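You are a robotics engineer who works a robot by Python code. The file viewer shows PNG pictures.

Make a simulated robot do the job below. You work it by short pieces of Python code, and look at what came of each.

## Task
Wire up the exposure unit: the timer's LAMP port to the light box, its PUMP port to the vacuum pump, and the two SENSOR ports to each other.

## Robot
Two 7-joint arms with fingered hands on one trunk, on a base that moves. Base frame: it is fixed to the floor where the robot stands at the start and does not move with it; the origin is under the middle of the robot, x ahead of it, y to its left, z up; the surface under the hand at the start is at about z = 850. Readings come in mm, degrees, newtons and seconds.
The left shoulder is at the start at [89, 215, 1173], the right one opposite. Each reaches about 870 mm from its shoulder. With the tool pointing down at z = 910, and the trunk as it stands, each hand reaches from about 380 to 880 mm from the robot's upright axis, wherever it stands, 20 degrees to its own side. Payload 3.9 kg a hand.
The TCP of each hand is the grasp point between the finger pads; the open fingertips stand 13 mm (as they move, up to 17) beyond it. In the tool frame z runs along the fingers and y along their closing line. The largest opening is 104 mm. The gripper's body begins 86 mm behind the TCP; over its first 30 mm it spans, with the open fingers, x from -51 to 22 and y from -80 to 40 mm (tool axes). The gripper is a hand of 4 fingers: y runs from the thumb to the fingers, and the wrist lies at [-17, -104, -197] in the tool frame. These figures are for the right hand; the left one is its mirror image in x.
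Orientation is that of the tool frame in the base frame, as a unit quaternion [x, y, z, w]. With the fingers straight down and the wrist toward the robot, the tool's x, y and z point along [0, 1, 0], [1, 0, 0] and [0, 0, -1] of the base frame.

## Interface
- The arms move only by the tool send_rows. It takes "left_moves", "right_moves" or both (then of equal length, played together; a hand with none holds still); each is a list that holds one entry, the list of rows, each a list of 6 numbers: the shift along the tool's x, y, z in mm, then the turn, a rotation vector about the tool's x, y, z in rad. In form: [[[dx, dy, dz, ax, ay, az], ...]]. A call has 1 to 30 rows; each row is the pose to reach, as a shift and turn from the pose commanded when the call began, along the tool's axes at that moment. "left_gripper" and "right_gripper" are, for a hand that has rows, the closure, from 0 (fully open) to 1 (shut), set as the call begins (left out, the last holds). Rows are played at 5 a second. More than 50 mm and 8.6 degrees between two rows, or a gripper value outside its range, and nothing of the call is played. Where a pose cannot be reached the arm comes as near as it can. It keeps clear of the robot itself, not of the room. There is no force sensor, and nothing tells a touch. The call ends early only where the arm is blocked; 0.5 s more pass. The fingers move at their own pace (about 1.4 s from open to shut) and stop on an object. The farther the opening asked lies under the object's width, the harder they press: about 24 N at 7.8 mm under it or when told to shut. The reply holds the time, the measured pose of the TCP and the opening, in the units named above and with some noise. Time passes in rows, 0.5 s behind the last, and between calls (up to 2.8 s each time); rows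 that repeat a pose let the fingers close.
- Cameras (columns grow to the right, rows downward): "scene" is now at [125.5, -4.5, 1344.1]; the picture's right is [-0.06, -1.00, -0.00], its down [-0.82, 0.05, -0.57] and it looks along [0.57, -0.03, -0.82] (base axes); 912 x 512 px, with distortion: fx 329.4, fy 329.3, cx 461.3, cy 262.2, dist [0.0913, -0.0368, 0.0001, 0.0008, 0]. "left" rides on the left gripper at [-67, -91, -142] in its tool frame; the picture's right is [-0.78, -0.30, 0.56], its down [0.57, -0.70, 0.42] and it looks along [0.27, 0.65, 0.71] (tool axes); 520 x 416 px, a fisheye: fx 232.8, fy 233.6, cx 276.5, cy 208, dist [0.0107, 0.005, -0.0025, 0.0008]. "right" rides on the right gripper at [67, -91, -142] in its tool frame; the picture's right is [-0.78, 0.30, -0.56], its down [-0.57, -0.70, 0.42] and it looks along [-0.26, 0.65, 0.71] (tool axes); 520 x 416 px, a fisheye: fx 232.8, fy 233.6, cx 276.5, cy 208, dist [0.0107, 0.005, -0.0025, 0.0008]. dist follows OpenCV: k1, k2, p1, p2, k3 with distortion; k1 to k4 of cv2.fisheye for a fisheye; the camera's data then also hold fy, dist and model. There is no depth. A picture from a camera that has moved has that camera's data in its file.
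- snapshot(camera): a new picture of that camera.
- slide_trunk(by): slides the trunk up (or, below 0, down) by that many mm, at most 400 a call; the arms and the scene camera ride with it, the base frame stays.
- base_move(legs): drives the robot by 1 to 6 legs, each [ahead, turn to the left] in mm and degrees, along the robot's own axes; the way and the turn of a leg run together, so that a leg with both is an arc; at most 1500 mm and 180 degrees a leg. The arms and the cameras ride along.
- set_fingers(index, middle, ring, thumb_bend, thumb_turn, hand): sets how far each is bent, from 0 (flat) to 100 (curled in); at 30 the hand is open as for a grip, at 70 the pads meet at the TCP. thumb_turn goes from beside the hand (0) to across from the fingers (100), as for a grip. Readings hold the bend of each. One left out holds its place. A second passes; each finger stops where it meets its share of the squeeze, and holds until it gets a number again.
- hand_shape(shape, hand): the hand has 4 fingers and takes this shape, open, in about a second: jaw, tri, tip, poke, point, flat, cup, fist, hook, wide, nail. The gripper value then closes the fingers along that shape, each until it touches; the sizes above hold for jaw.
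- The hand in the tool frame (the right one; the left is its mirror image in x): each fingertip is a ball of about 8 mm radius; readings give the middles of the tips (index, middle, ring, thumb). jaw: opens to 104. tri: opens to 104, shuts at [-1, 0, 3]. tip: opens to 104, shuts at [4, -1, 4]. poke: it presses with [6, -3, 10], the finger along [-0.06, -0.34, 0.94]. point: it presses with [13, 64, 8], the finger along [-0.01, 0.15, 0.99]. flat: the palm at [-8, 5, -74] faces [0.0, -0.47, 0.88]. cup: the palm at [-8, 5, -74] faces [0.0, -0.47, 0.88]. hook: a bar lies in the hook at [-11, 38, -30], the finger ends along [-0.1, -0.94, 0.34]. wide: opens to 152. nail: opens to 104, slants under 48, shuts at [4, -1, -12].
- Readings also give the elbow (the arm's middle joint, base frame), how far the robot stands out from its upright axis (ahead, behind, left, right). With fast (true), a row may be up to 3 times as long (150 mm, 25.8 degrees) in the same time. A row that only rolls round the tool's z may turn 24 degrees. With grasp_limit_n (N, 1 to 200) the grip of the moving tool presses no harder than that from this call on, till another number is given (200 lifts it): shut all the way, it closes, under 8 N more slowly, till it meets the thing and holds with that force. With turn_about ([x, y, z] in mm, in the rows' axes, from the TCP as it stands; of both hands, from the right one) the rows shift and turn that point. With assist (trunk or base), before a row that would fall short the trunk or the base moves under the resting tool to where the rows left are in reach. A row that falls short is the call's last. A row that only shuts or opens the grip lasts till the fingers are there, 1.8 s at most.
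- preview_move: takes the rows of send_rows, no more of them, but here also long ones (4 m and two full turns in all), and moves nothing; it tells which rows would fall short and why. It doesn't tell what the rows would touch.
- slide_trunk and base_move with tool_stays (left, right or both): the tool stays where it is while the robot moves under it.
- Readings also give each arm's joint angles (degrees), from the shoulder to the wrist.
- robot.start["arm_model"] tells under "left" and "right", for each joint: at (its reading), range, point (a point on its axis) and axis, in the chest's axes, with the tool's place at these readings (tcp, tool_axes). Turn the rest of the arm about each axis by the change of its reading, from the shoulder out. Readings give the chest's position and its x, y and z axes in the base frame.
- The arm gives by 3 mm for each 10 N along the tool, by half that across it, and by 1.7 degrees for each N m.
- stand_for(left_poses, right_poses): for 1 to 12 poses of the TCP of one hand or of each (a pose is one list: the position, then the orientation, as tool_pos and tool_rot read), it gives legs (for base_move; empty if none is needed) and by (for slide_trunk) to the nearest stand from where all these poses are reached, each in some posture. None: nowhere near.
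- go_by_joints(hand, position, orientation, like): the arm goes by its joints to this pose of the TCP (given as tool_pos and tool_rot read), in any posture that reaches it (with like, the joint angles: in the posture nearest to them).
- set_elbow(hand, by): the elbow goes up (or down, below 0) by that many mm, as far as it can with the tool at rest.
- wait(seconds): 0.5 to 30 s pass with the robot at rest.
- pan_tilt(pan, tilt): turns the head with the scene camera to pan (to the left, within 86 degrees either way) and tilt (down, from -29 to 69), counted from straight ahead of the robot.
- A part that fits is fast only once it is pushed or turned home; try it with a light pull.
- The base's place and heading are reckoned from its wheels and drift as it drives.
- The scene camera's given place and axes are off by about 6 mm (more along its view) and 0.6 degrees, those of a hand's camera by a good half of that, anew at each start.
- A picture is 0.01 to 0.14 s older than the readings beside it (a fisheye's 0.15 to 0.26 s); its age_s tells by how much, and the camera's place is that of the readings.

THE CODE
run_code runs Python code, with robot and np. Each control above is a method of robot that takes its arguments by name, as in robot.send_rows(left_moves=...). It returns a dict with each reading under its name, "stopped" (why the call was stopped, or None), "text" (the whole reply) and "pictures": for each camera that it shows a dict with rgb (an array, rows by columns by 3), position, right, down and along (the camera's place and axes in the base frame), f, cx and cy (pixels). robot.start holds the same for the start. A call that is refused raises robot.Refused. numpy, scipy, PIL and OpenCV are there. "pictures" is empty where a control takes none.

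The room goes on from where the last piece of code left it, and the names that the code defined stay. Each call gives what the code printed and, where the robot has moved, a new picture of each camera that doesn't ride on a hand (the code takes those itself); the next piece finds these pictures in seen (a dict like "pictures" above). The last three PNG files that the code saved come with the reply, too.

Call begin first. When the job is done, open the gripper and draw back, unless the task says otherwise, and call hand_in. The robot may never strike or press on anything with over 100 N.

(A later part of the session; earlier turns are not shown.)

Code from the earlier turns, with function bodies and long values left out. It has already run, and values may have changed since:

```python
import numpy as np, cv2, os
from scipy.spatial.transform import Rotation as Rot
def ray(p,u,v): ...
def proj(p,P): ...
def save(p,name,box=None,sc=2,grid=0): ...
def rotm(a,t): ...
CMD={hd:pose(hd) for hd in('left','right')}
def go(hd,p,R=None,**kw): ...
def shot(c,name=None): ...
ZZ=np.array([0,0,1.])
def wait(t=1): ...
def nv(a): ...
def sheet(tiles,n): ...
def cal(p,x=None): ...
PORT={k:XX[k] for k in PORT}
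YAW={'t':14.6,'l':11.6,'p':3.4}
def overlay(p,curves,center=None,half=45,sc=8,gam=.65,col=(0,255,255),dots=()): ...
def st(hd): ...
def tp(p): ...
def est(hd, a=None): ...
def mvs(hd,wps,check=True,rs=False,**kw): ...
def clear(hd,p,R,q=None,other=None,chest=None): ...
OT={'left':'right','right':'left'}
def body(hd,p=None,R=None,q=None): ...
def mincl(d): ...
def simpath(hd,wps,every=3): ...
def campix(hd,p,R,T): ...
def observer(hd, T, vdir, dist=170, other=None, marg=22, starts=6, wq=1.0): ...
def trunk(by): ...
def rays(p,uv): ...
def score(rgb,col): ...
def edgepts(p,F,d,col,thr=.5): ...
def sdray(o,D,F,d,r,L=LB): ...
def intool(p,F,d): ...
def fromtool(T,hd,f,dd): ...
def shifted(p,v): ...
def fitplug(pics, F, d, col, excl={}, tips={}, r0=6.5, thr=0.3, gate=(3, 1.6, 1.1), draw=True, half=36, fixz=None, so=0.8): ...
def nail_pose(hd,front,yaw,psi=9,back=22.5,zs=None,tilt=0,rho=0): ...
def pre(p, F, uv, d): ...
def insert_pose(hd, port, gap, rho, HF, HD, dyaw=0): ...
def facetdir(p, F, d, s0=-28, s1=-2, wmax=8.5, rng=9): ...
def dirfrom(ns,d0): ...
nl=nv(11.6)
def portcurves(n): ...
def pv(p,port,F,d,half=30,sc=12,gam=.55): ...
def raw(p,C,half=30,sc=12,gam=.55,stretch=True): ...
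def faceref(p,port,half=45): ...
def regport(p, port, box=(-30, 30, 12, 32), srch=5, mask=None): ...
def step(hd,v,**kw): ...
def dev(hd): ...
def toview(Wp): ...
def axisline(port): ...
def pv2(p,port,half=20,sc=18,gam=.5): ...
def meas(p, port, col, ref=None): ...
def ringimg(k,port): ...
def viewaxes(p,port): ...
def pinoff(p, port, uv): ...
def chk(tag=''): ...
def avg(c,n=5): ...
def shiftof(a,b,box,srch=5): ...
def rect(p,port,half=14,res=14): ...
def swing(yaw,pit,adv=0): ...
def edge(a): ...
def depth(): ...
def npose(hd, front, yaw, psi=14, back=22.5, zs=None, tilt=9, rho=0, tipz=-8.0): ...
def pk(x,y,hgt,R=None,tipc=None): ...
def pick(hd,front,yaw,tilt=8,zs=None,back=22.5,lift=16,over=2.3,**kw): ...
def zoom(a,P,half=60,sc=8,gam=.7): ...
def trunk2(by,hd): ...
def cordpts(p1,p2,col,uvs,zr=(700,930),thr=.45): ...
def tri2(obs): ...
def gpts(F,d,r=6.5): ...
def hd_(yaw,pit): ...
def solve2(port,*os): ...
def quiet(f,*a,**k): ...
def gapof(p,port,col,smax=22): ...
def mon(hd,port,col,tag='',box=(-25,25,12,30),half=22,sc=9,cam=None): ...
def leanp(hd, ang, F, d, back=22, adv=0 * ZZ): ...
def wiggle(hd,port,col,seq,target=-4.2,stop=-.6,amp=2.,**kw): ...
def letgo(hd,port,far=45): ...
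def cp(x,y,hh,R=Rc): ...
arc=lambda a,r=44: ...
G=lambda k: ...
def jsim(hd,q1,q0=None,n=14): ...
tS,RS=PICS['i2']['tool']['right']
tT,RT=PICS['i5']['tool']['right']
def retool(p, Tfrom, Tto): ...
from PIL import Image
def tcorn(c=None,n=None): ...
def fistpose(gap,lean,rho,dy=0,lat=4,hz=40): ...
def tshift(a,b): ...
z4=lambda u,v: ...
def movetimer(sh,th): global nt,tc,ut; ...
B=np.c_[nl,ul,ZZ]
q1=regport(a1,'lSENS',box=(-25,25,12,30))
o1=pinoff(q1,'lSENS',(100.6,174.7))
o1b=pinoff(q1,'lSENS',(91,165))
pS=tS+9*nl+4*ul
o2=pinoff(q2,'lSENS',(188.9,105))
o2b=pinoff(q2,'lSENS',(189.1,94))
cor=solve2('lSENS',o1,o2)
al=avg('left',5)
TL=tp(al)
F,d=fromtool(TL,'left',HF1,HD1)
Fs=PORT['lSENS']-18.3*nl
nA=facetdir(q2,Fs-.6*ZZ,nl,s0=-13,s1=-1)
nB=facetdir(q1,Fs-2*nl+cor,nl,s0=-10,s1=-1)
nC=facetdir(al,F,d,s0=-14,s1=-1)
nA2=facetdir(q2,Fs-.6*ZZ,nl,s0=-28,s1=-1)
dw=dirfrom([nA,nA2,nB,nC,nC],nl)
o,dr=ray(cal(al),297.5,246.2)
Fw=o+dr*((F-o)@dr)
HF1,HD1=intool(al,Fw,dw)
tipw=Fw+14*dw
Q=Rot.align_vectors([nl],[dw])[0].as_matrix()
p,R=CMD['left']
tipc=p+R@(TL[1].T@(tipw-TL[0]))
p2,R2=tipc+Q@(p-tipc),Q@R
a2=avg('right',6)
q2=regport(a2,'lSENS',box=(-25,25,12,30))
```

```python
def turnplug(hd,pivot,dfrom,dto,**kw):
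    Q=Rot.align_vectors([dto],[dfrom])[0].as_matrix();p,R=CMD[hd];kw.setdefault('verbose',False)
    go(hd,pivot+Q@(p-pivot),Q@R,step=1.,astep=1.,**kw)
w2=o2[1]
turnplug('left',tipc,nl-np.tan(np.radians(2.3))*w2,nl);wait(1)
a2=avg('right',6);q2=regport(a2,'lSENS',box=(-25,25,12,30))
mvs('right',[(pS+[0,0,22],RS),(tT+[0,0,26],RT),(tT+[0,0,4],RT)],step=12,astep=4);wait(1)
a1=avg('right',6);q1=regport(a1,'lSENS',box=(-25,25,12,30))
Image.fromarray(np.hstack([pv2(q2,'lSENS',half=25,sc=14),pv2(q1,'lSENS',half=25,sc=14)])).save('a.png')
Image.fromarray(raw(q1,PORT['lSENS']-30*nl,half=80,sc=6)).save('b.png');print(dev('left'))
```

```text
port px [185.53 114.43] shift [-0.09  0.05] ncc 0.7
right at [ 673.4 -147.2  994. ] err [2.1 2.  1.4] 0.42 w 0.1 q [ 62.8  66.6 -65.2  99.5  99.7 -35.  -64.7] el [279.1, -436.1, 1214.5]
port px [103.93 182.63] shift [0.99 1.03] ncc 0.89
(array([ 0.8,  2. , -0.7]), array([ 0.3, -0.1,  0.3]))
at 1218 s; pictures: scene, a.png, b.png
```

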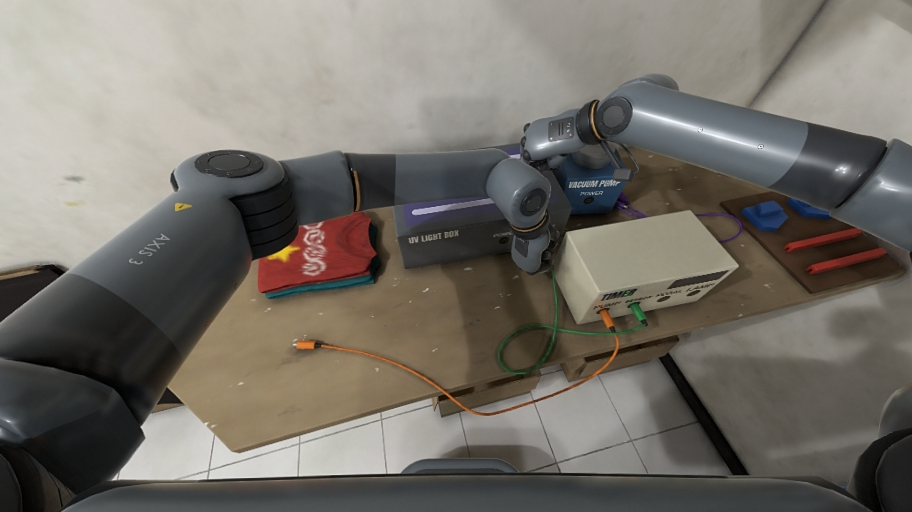

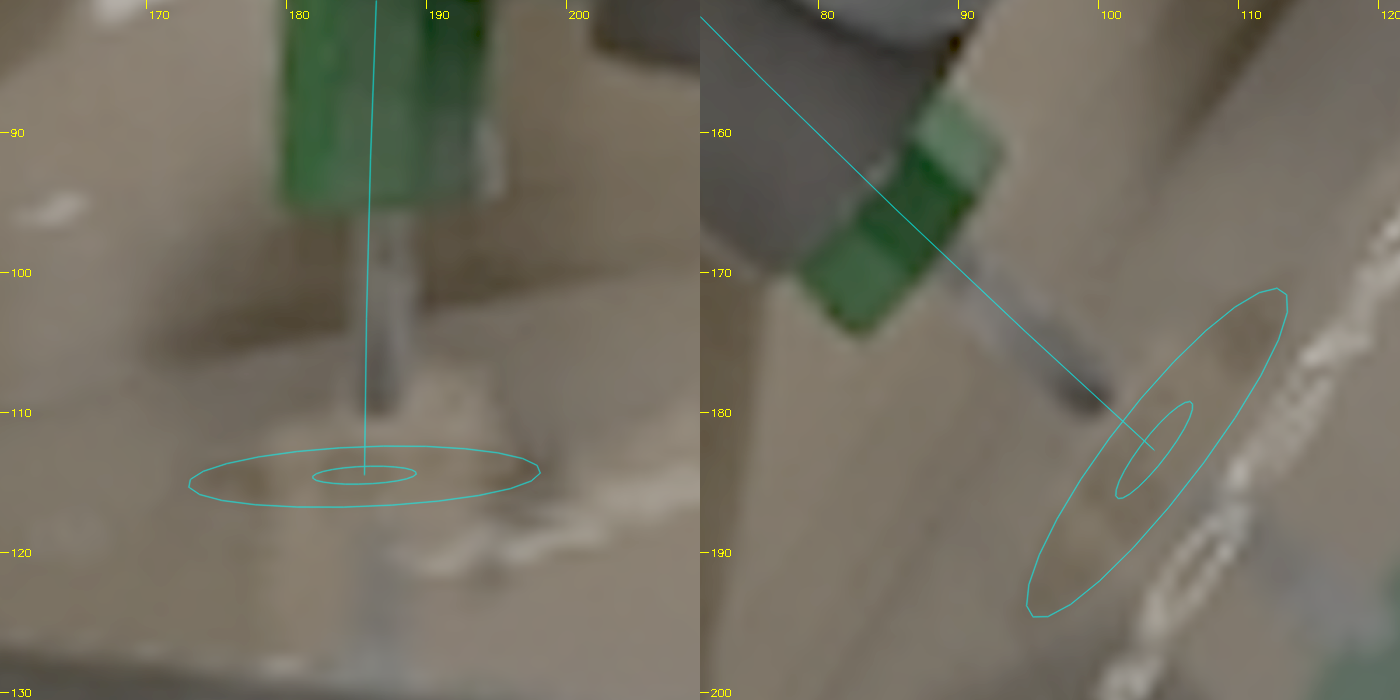

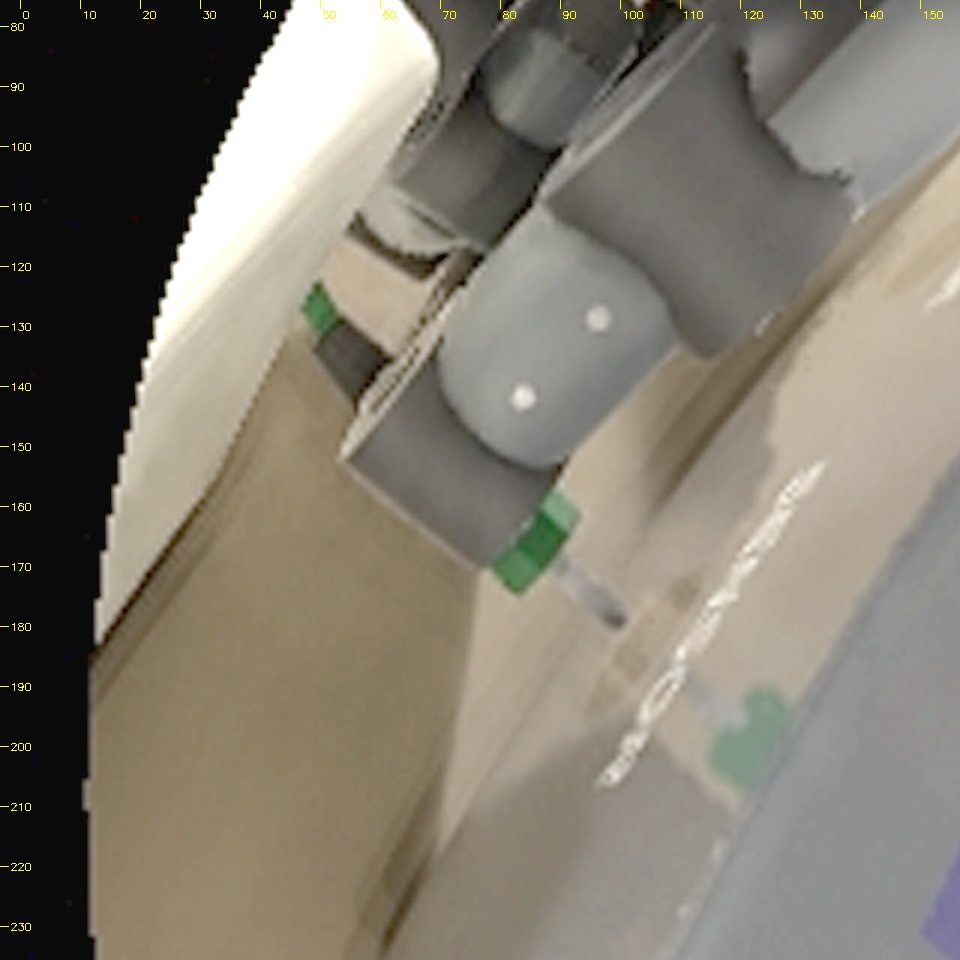

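```python
o1=pinoff(q1,'lSENS',(98.6,178.1));o2=pinoff(q2,'lSENS',(186.8,107))
cor=solve2('lSENS',o1,o2)
step('left',-cor*.85,step=1.)
mvs('right',[(tT+[0,0,26],RT),(pS+[0,0,22],RS),(pS,RS)],step=12,astep=4);wait(1)
D0=(dev('left')[0]+dev('left')[0])/2;ims=[]
mon('left','lSENS','g','start')
for k in(3,2.5,2):
    step('left',k*nl,step=1.);g_,d_=mon('left','lSENS','g','+%g'%k)
    if d_<-2.2: break
Image.fromarray(sheet(ims,4)).save('a.png')
```

```text
offset 0.19 along (left,up) [-0.93 -0.36] out 5.4
offset -1.05 along (left,up) [-0.59 -0.8 ] out 6.5
pin is left -0.99 up 2.04
right at [ 660.9 -183.7  999.8] err [-0.4  3.9  1.2] 0.11 w 0.1 q [  43.8   66.4  -40.8   91.5  129.7  -49.  -130.4] el [243.2, -457.3, 1164.6]
start gap (16.9, -1.1) | give along 0.0 side 0.0 up 0.0 | port px 181.8 114.5
+3 gap (16.3, -0.8) | give along -1.8 side -1.3 up -0.3 | port px 181.7 114.6
+2.5 gap (13.0, -2.2) | give along -2.2 side -0.7 up 1.0 | port px 181.8 114.5
at 1226 s; pictures: scene, a.png
```

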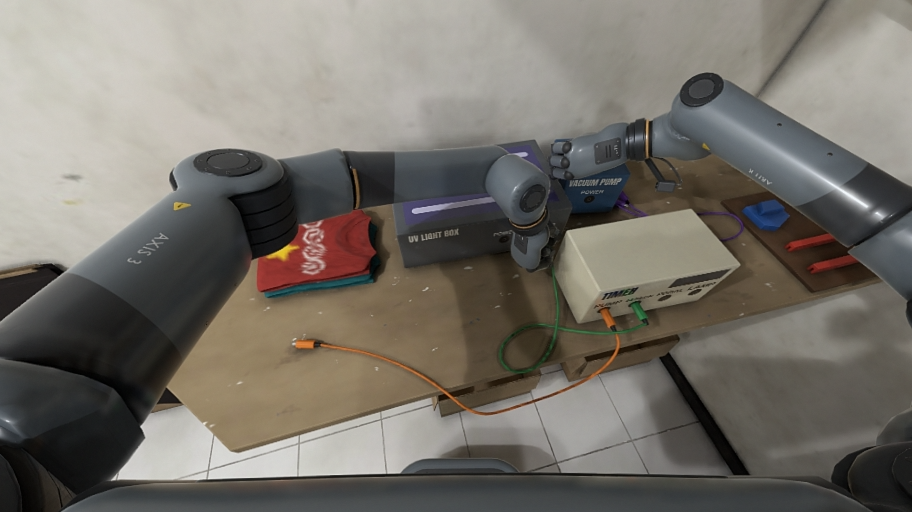

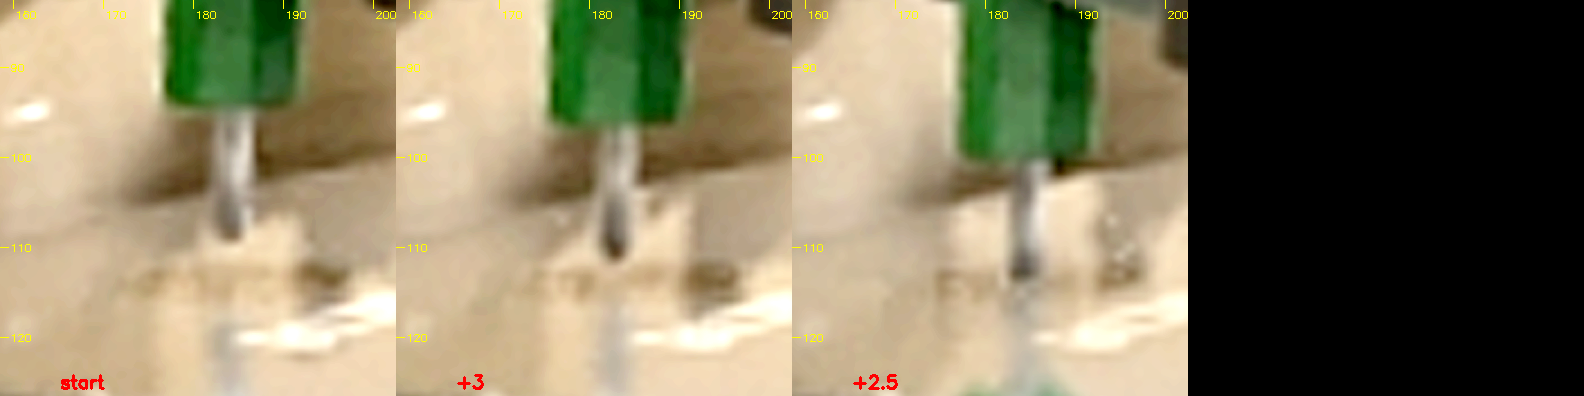

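```python
a3=avg('right',8)
for bx in((186,108,226,126),(150,120,175,150),(215,125,260,150),(120,135,200,170)): print(shiftof(a2,a3,bx,6))
def crop(p,u,v,hw=24,hh=18,sc=16):
    im=p['rgb'][v-hh:v+hh,u-hw:u+hw].astype(float);lo,hi=np.percentile(im,[2,97]);im=np.clip((im-lo)/(hi-lo),0,1)*255
    im=cv2.resize(im.astype(np.uint8),None,fx=sc,fy=sc,interpolation=cv2.INTER_CUBIC)
    for x in range((u-hw)//5*5+5,u+hw,5):
        X=int((x-(u-hw)+.5)*sc);cv2.line(im,(X,0),(X,10),(255,0,0));cv2.putText(im,str(x),(X-12,22),0,.4,(255,0,0))
    for y in range((v-hh)//5*5+5,v+hh,5):
        Y=int((y-(v-hh)+.5)*sc);cv2.line(im,(0,Y),(10,Y),(255,0,0));cv2.putText(im,str(y),(12,Y+4),0,.4,(255,0,0))
    return im
Image.fromarray(np.hstack([crop(a2,190,110),crop(a3,190,110)])).save('a.png')
print(dev('left')[0]-D0,dev('right'))
```

```text
(np.float64(-2.17), np.float64(-0.17), 0.63)
(np.float64(3.33), np.float64(0.67), 0.91)
(np.float64(-0.67), np.float64(0.0), 0.92)
(np.float64(-1.83), np.float64(0.33), 0.78)
[-2.  -1.1  1. ] (array([-0.9,  3.6,  1.7]), array([0.1, 0.1, 0.2]))
at 1226 s; pictures: a.png
```

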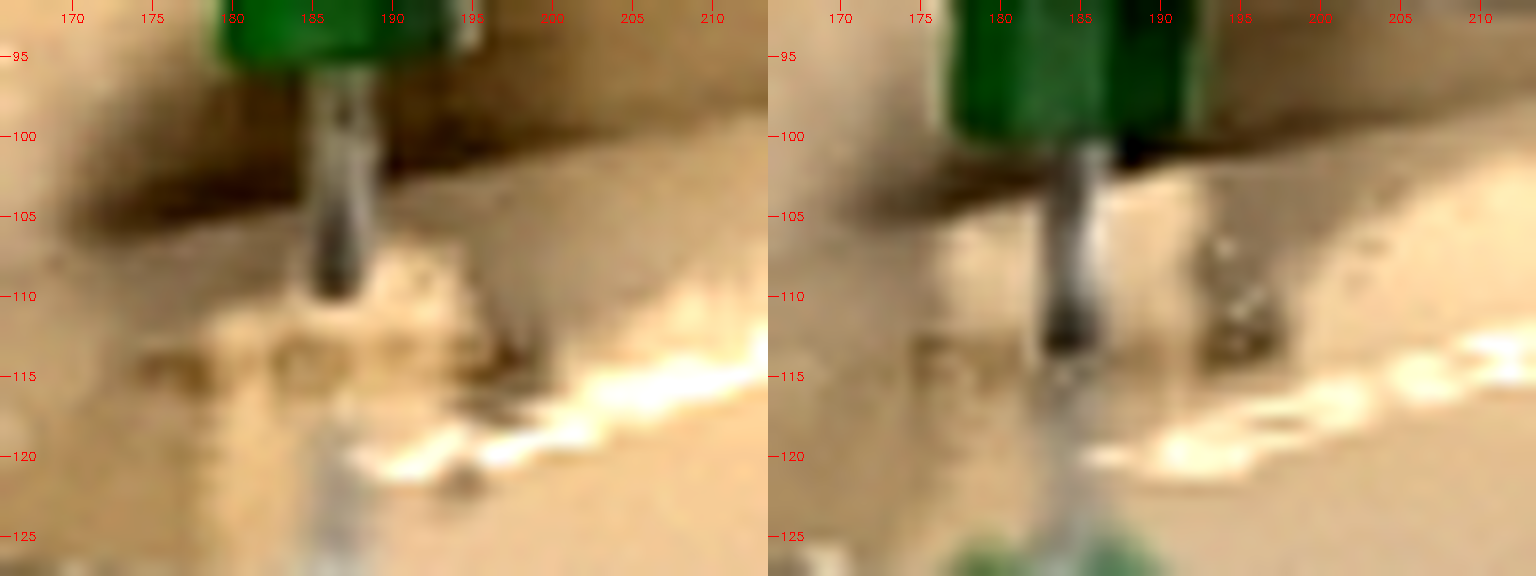

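```python
def regat(p,port,uv):
    q=cal(p);o,dr=ray(q,*uv);v=PORT[port]-o;return shifted(p,v-(v@dr)*dr)
FIX={}
def mon(hd,port,col,tag='',box=(-25,25,12,30),half=22,sc=9,cam=None):
    wait(.6);l=avg(cam or OT[hd],3);n=nv(YAW[port[0]]);u=nv(YAW[port[0]]+90)
    if port in FIX:
        ref,uv,bx=FIX[port];sh=shiftof(ref,l,bx,6);qq=regat(l,port,np.array(uv)+np.array(sh[:2]))
    else: qq=quiet(regport,l,port,box=box)
    dv=dev(hd)[0]-D0;gp=gapof(qq,port,col);px=proj(cal(qq),PORT[port])
    print(tag,'gap',gp,'| give along %.1f side %.1f up %.1f | port px %.1f %.1f'%(dv@n,dv@u,dv[2],*px))
    im=raw(qq,PORT[port]-8*n,half=half,sc=sc);cv2.putText(im,tag,(60,im.shape[0]-8),0,.6,(255,0,0),2);ims.append(im);return gp[0],float(dv@n)
FIX['lSENS']=(a3,(185.2,114.4),(205,118,262,175))
ims=[];mon('left','lSENS','g','now')
for k in(1.5,1.5,2):
    step('left',k*nl,step=.8);g_,d_=mon('left','lSENS','g','+%g'%k)
    if d_<-3.3: break
Image.fromarray(sheet(ims,4)).save('a.png');save(shot('right'),'r.png')
```

```text
now gap (12.6, 1.1) | give along -2.3 side -0.7 up 1.0 | port px 185.2 114.4
+1.5 gap (11.8, 1.1) | give along -2.8 side -0.9 up -0.1 | port px 185.0 114.6
+1.5 gap (11.6, 1.1) | give along -1.7 side -0.3 up -0.7 | port px 185.0 114.9
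+2 gap (10.7, 1.0) | give along -2.0 side 0.2 up 0.5 | port px 184.7 115.2
at 1231 s; pictures: scene, a.png, r.png
```

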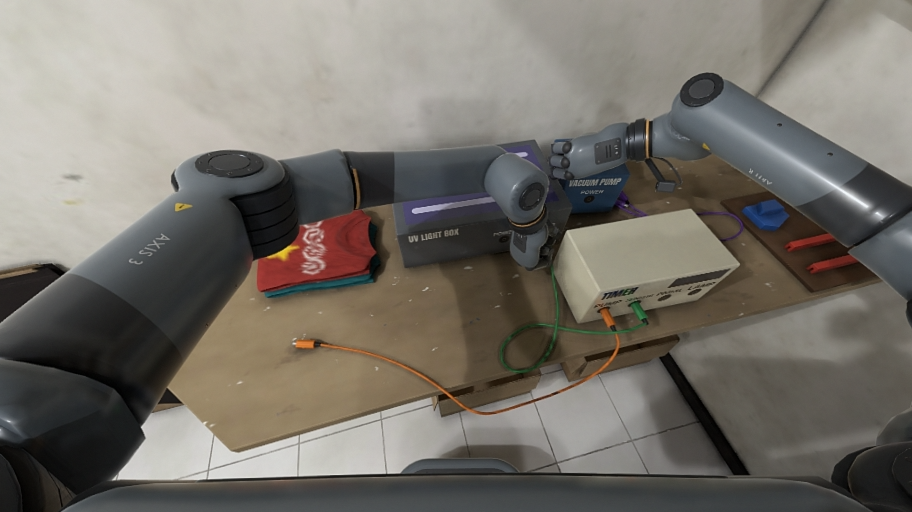

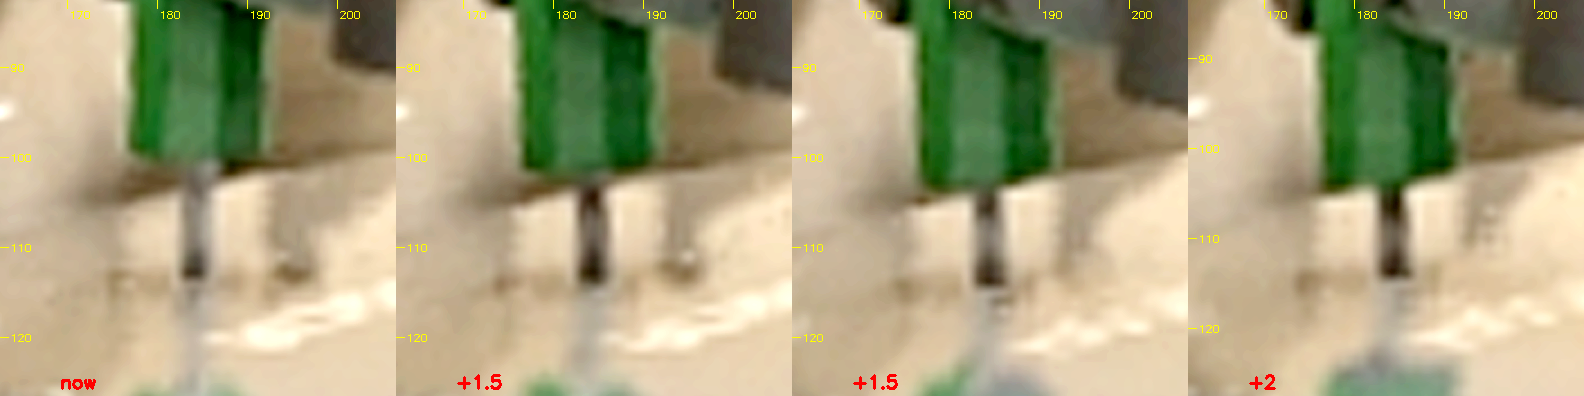

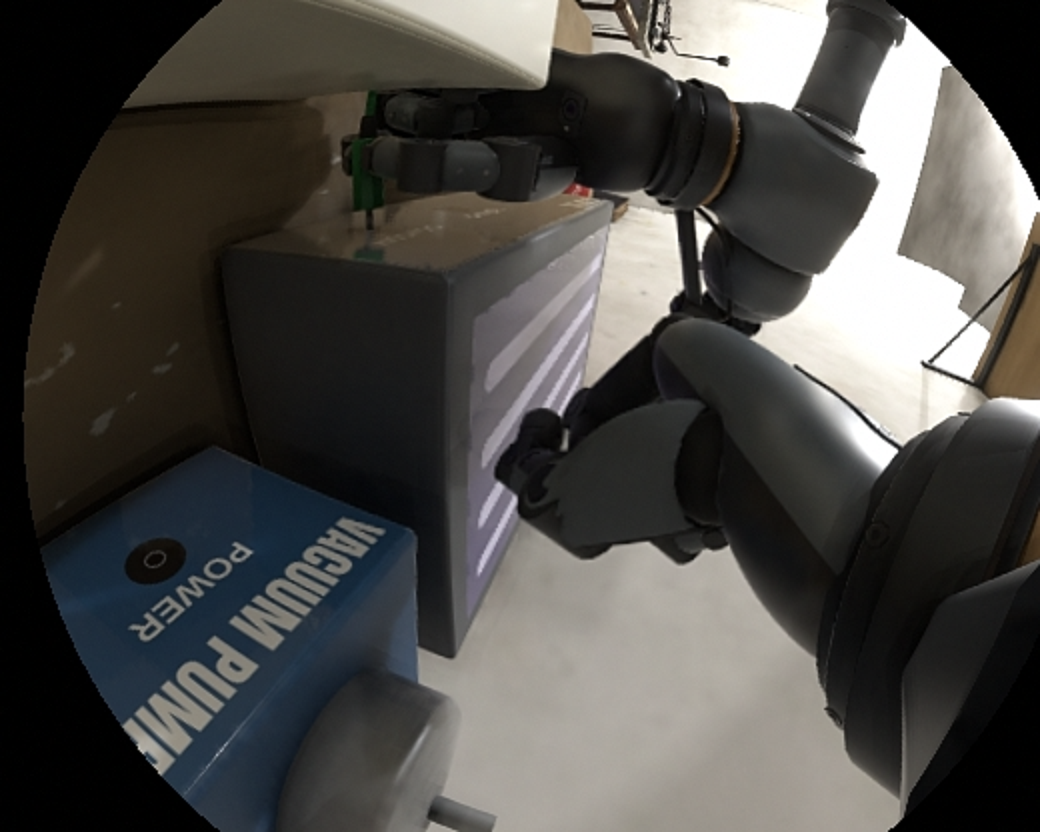

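```python
a4=avg('right',6)
for nm,bx in(('lightbox',(205,118,262,175)),('label',(190,112,226,126)),('lbcorner',(102,114,130,140)),('pump',(55,255,200,370)),('timer',(235,20,290,52))): print(nm,shiftof(a3,a4,bx,6))
al=avg('left',4)
Image.fromarray(np.hstack([crop(a3,195,85,40,45,9),crop(a4,195,85,40,45,9)])).save('a.png')
save(al,'l.png',(200,170,340,320),6,grid=10);st('left')
```

```text
lightbox (np.float64(-0.5), np.float64(0.83), 0.93)
label (np.float64(-1.33), np.float64(1.17), 0.64)
lbcorner (np.float64(-0.17), np.float64(0.67), 0.96)
pump (np.float64(0.33), np.float64(0.17), 0.98)
timer (np.float64(-0.5), np.float64(1.17), 0.83)
left [ 536.1 -185.2  892. ] w 5.5 [[-7.8, 8.8, -10.8], [10.7, -1.8, -56.8], [29.5, -5.9, -65.1], [1.2, -13.2, -14.0]] [74.0, 100.0, 100.0, 50.0, 100.0]
at 1231 s; pictures: a.png, l.png
```

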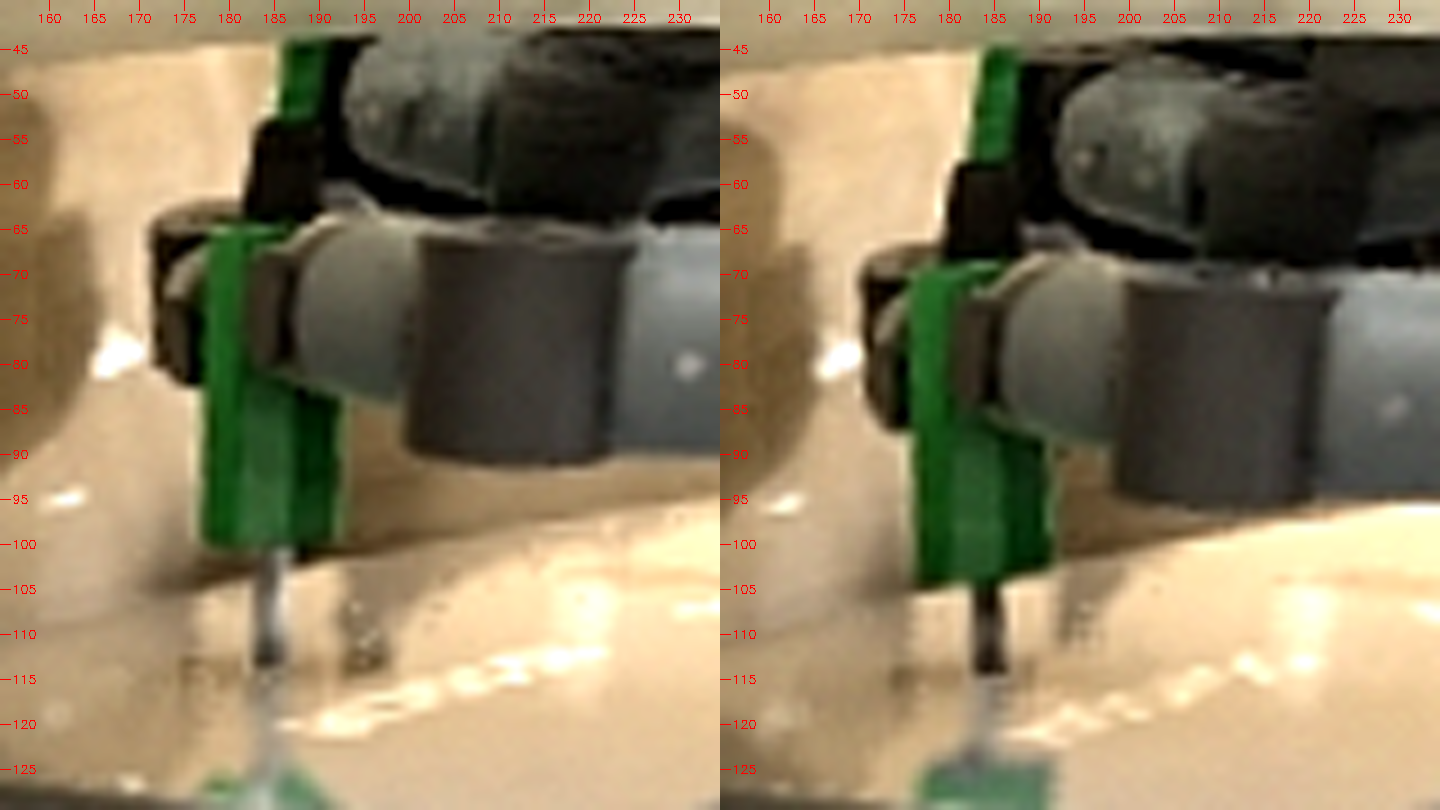

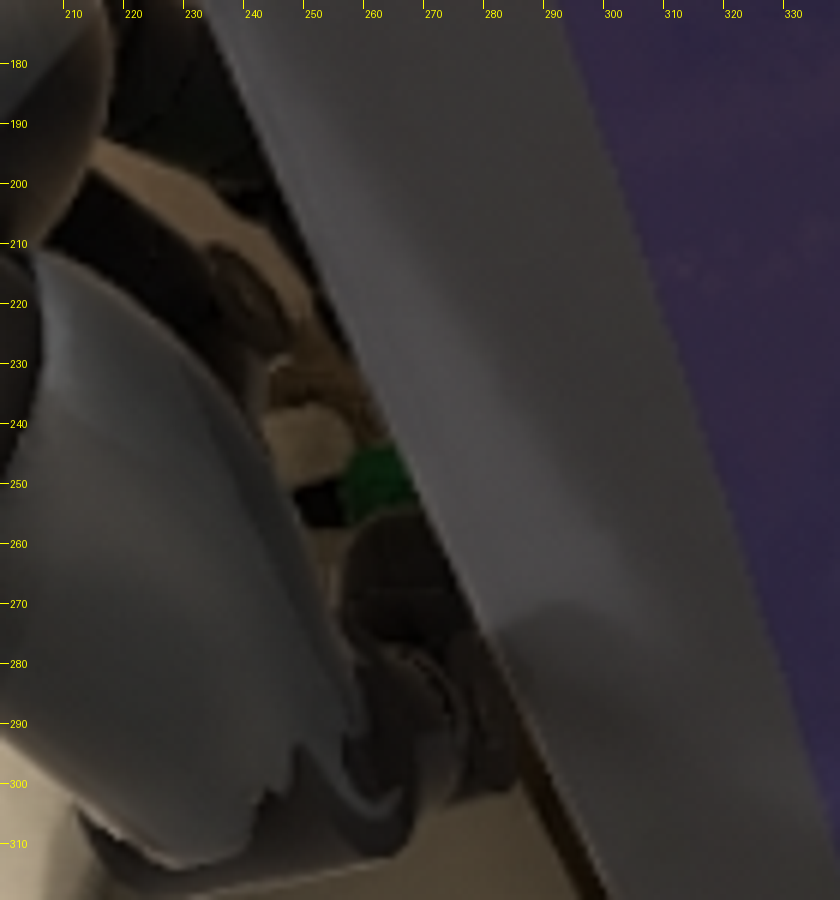

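```python
go('left',CMD['left'][0],hold=3,grip=1.0,grasp_limit_n=20,verbose=False);ims=[]
mon('left','lSENS','g','grip20')
for k in(2,2,1.5,1.5,1.5,1.5,1):
    step('left',k*nl,step=.8);g_,d_=mon('left','lSENS','g','+%g'%k)
    if d_<-4.8 or g_<0: break
Image.fromarray(sheet(ims,4)).save('a.png');st('left')
```

```text
grip20 gap (11.0, 1.0) | give along -1.8 side 0.4 up 0.2 | port px 184.7 115.1
+2 gap (9.7, 1.5) | give along -3.9 side -1.0 up -0.6 | port px 184.7 115.1
+2 gap (7.6, 0.8) | give along -3.1 side -0.1 up 0.3 | port px 184.7 115.1
+1.5 gap (7.7, 0.8) | give along -4.0 side -0.4 up 0.1 | port px 184.2 115.7
+1.5 gap (7.3, 0.8) | give along -5.5 side -0.3 up 0.3 | port px 183.9 116.1
left [ 539.7 -184.4  890.8] w 5.1 [[-7.8, 8.8, -10.8], [10.7, -1.8, -56.8], [29.5, -5.9, -65.1], [2.6, -12.5, -14.9]] [75.0, 100.0, 100.0, 50.0, 100.0]
at 1238 s; pictures: scene, a.png
```

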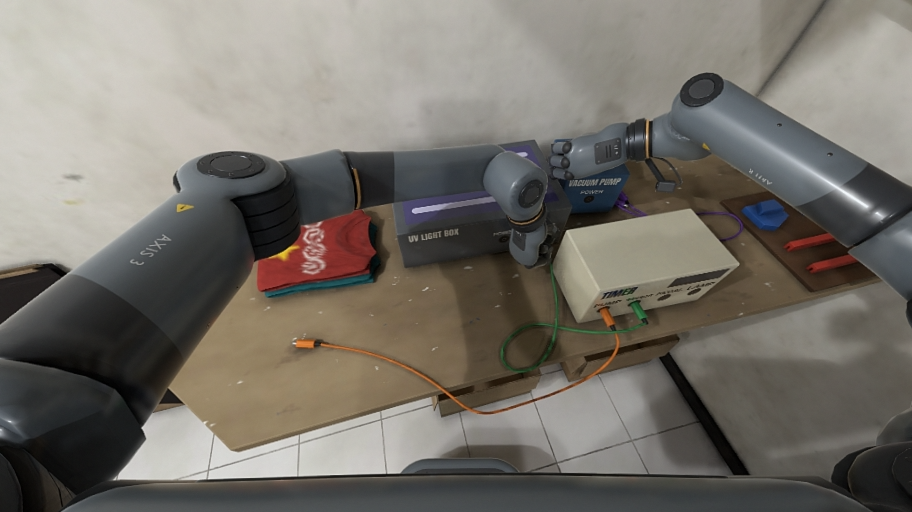

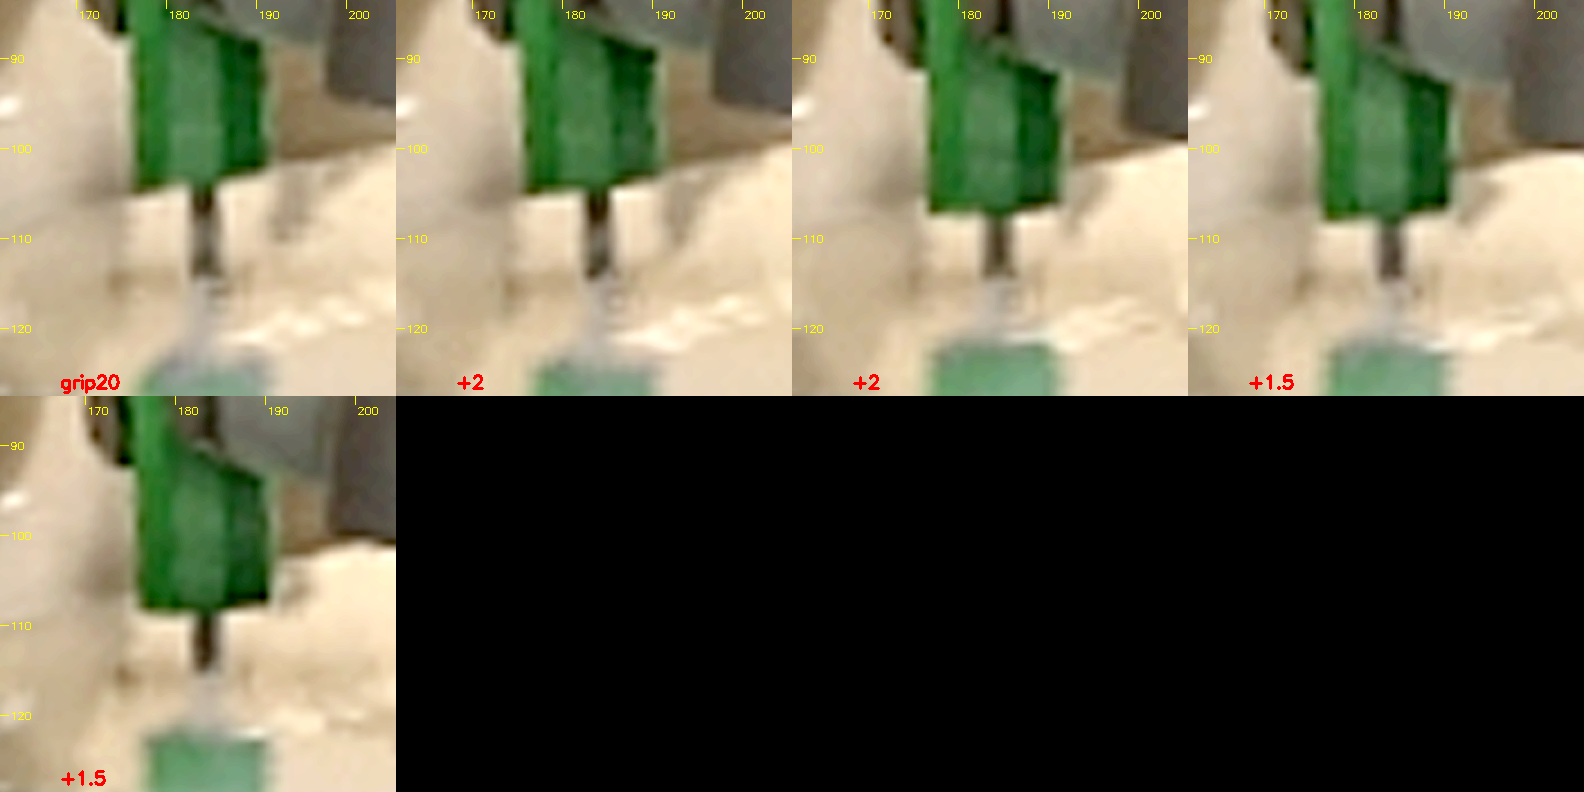

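```python
ims=[]
wiggle('left','lSENS','g',[(0,-1),(1,0),(0,1),(-1,0)],target=-5.2,stop=.3)
a4=avg('right',4)
for nm,bx in(('lightbox',(205,118,262,175)),('lbcorner',(102,114,130,140)),('pump',(55,255,200,370)),('timer',(235,20,290,52)),('table',(40,160,75,225))): print(nm,shiftof(a3,a4,bx,6))
Image.fromarray(sheet(ims,3)).save('a.png');st('left')
```

```text
y0 p-2 gap (5.8, 0.6) | give along -3.4 side -0.5 up 0.6 | port px 184.2 115.7
y2 p0 gap (5.7, 0.8) | give along -5.6 side -0.4 up 0.9 | port px 183.9 115.9
y0 p2 gap (5.6, 0.7) | give along -5.5 side -1.2 up 1.7 | port px 183.7 116.1
y-2 p0 gap (5.8, 0.6) | give along -5.0 side -1.8 up 1.0 | port px 183.7 116.4
centre gap (5.7, 0.6) | give along -6.2 side -1.8 up 1.1 | port px 183.4 116.7
lightbox (np.float64(-2.0), np.float64(2.33), 0.78)
lbcorner (np.float64(-0.67), np.float64(1.67), 0.95)
pump (np.float64(-0.17), np.float64(0.83), 0.92)
timer (np.float64(-1.67), np.float64(2.17), 0.79)
table (np.float64(0.0), np.float64(1.33), 0.98)
left [ 540.2 -185.9  893. ] w 5.2 [[-7.8, 8.8, -10.8], [10.7, -1.8, -56.8], [29.5, -5.9, -65.1], [1.2, -12.0, -14.1]] [75.0, 100.0, 100.0, 50.0, 100.0]
at 1246 s; pictures: scene, a.png
```

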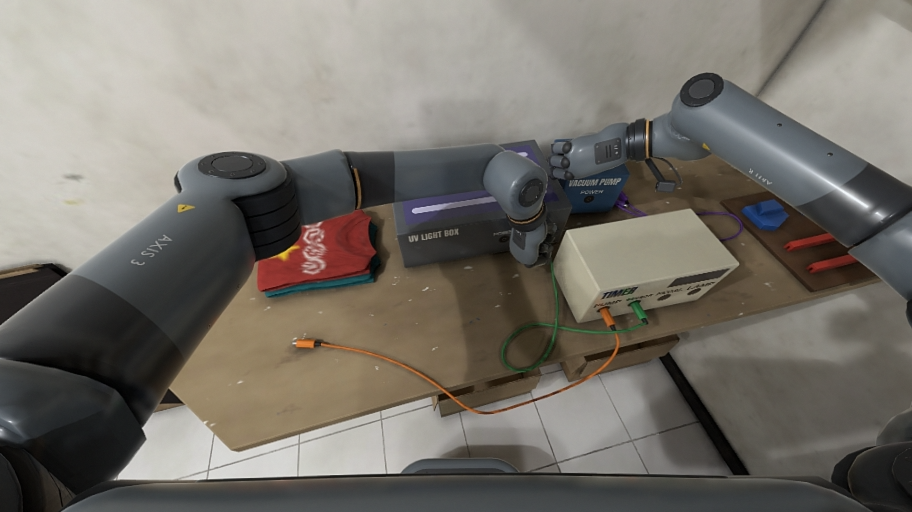

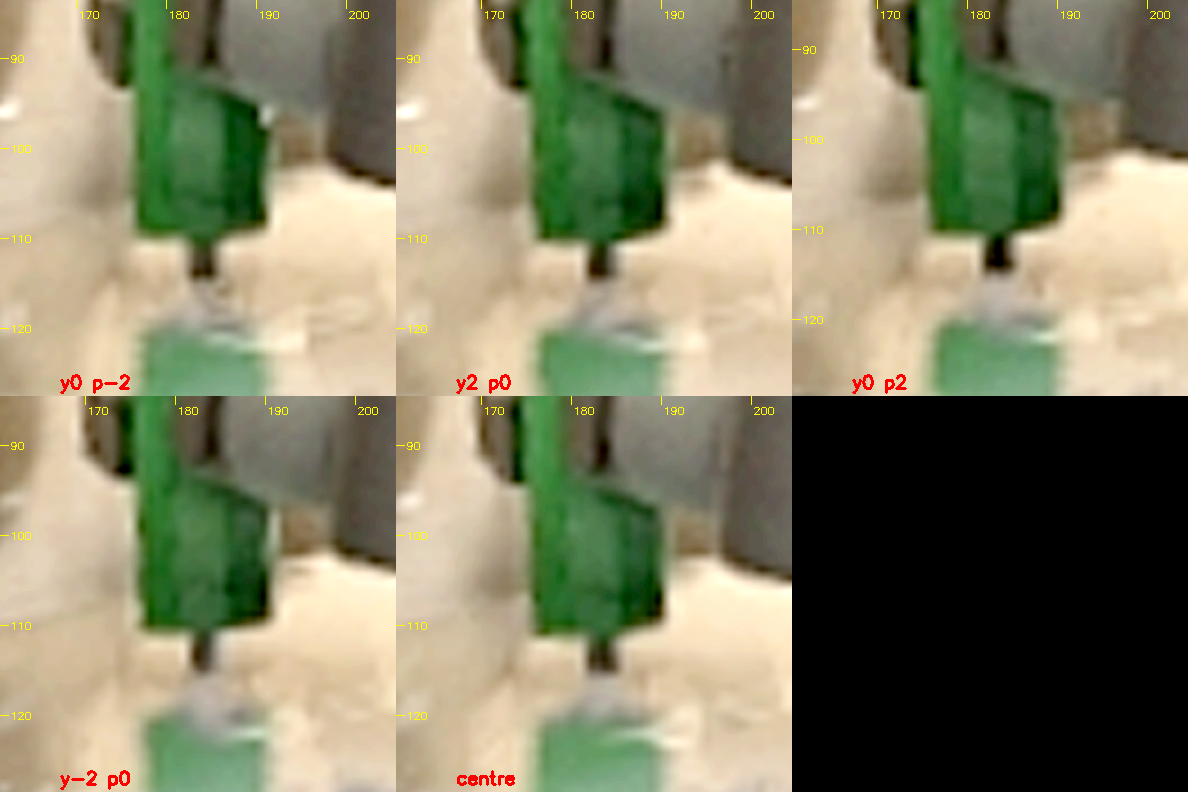

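```python
T_=est('left');c=clear('left',*T_);print({k:(int(v.argmin()),round(float(v.min()),1)) for k,v in c.items() if v.min()<25},np.round(c['light'],1))
save(a4,'r.png',(160,30,380,170),6,grid=10)
def tilt_about(hd,port,yaw,pit,adv=0,side=0,up=0):
    p0,R0=CMD[hd];n=nv(YAW[port[0]]);u=nv(YAW[port[0]]+90);Pv=PORT[port]+4*n
    Q=rotm(ZZ,np.radians(yaw))@rotm(u,-np.radians(pit));go(hd,Pv+Q@(p0-Pv)+adv*n+side*u+up*ZZ,Q@R0,verbose=False,step=.6,astep=.7)
ims=[]
tilt_about('left','lSENS',0,-2.5,adv=-1);mon('left','lSENS','g','p-2.5')
tilt_about('left','lSENS',0,-1.5,adv=0);mon('left','lSENS','g','p-4')
Image.fromarray(sheet(ims,2)).save('a.png');st('left')
```

```text
{'timer': (5, 0.9), 'light': (7, 1.9), 'table': (4, 9.6)} [73.1 37.7 16.3 24.9 33.4 49.4 18.1  1.9  5.2  9.8 19.8 44.3 50.7]
p-2.5 gap (5.0, 0.9) | give along -5.1 side -0.7 up -0.2 | port px 184.4 115.6
p-4 gap (5.2, 0.5) | give along -4.5 side -1.6 up -0.1 | port px 183.9 116.2
left [ 540.6 -185.9  892.7] w 5.0 [[-7.8, 8.8, -10.8], [10.7, -1.8, -56.8], [29.5, -5.9, -65.1], [1.2, -12.0, -14.1]] [75.0, 100.0, 100.0, 50.0, 100.0]
at 1250 s; pictures: scene, r.png, a.png
```

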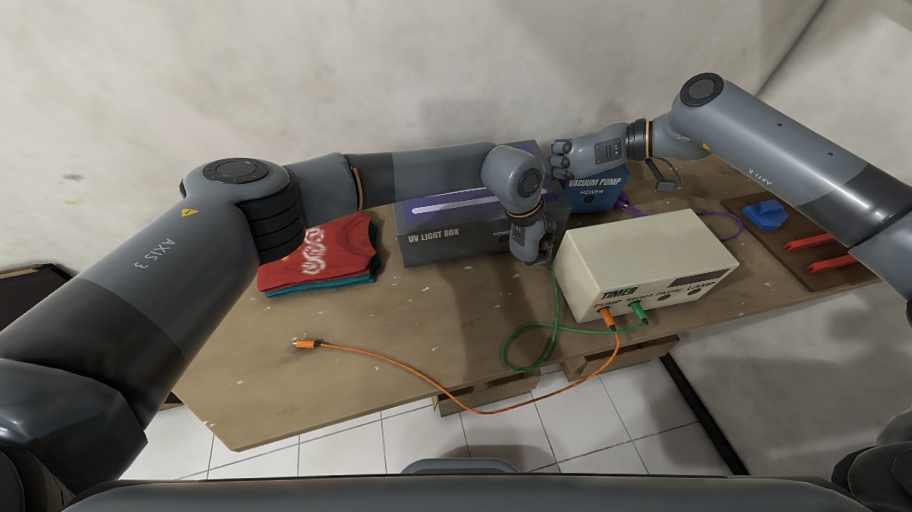

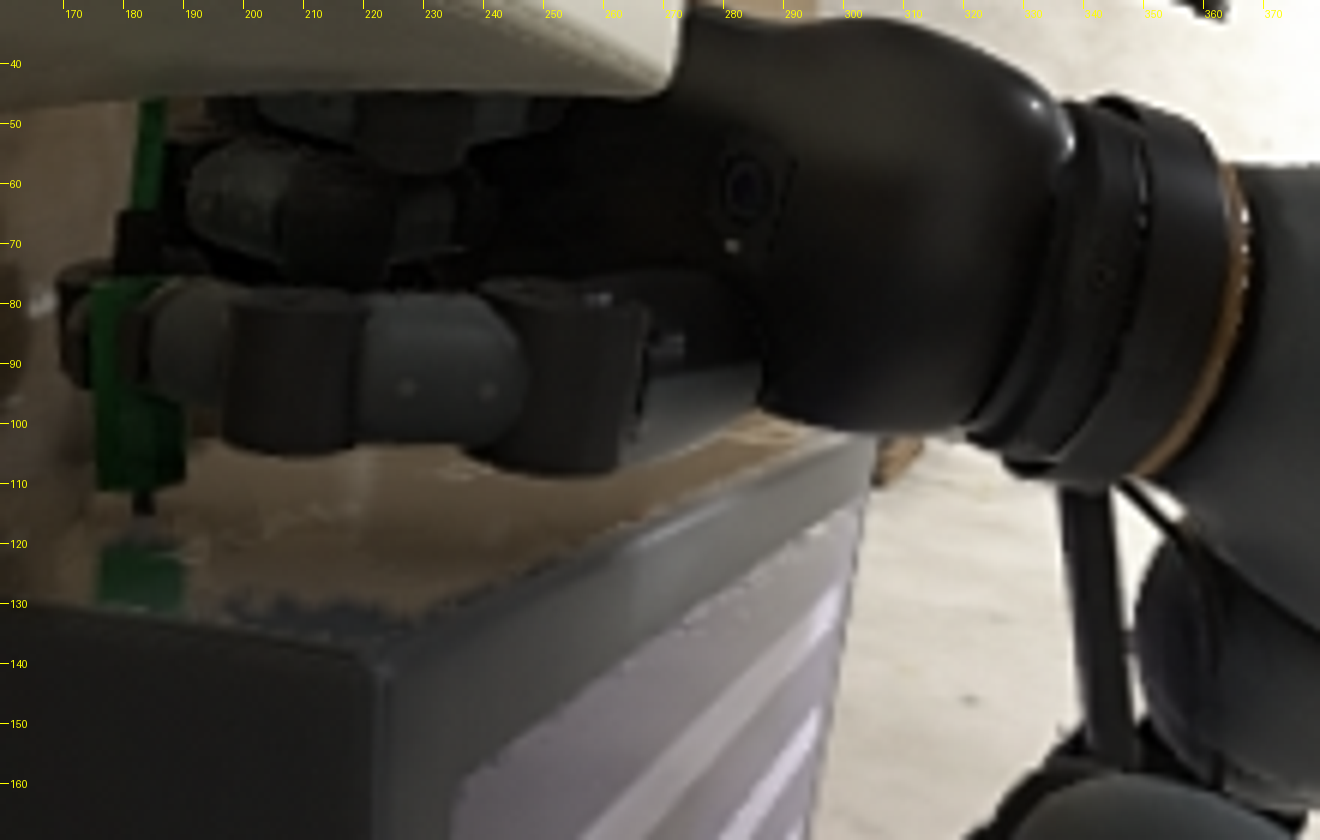

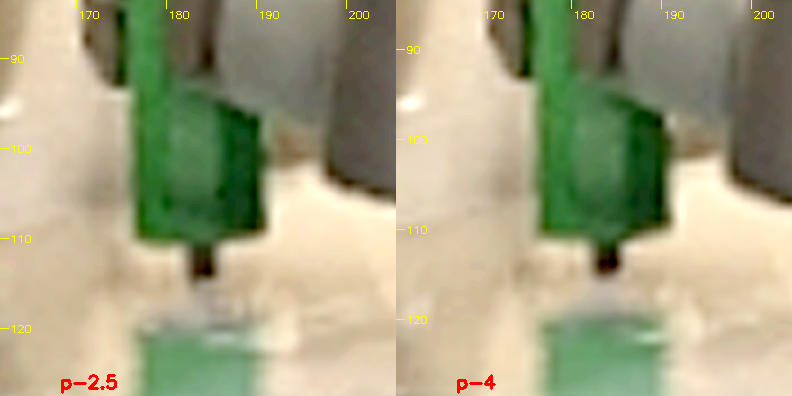

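```python
ims=[]
tilt_about('left','lSENS',0,1.5,adv=-3.5);mon('left','lSENS','g','eased')
HF1,HD1=leanp('left',5,HF1,HD1,back=21);mon('left','lSENS','g','leaned')
T_=est('left');c=clear('left',*T_);print({k:(int(v.argmin()),round(float(v.min()),1)) for k,v in c.items() if v.min()<25},np.round(c['light'],1))
go('left',CMD['left'][0],hold=3,grip=1.0,grasp_limit_n=24,verbose=False)
for k in(2,1.5,1):
    step('left',k*nl,step=.8);g_,d_=mon('left','lSENS','g','+%g'%k)
    if d_<-5.5 or g_<.5: break
Image.fromarray(sheet(ims,3)).save('a.png');st('left')
```

```text
eased gap (5.1, 0.9) | give along -1.2 side -1.3 up 0.5 | port px 184.5 115.2
leaned gap (5.2, 1.2) | give along -2.6 side -0.2 up 0.1 | port px 184.9 114.9
{'timer': (5, -1.0), 'light': (7, 5.5), 'table': (4, 9.6)} [76.6 42.1 22.1 30.7 37.4 51.4 20.2  5.5  5.9  9.9 20.7 44.6 51.6]
+2 gap (5.1, 0.9) | give along -2.9 side -0.8 up 0.5 | port px 184.9 114.9
+1.5 gap (5.1, 0.8) | give along -4.0 side -0.7 up 0.4 | port px 184.5 115.4
+1 gap (5.1, 1.0) | give along -5.4 side -0.7 up -0.0 | port px 184.2 115.7
left [ 541.9 -184.5  892. ] w 4.8 [[-7.8, 8.8, -10.8], [10.9, -2.8, -56.8], [30.3, -4.3, -64.5], [2.2, -11.8, -14.0]] [75.0, 100.0, 100.0, 50.0, 100.0]
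at 1260 s; pictures: scene, a.png
```

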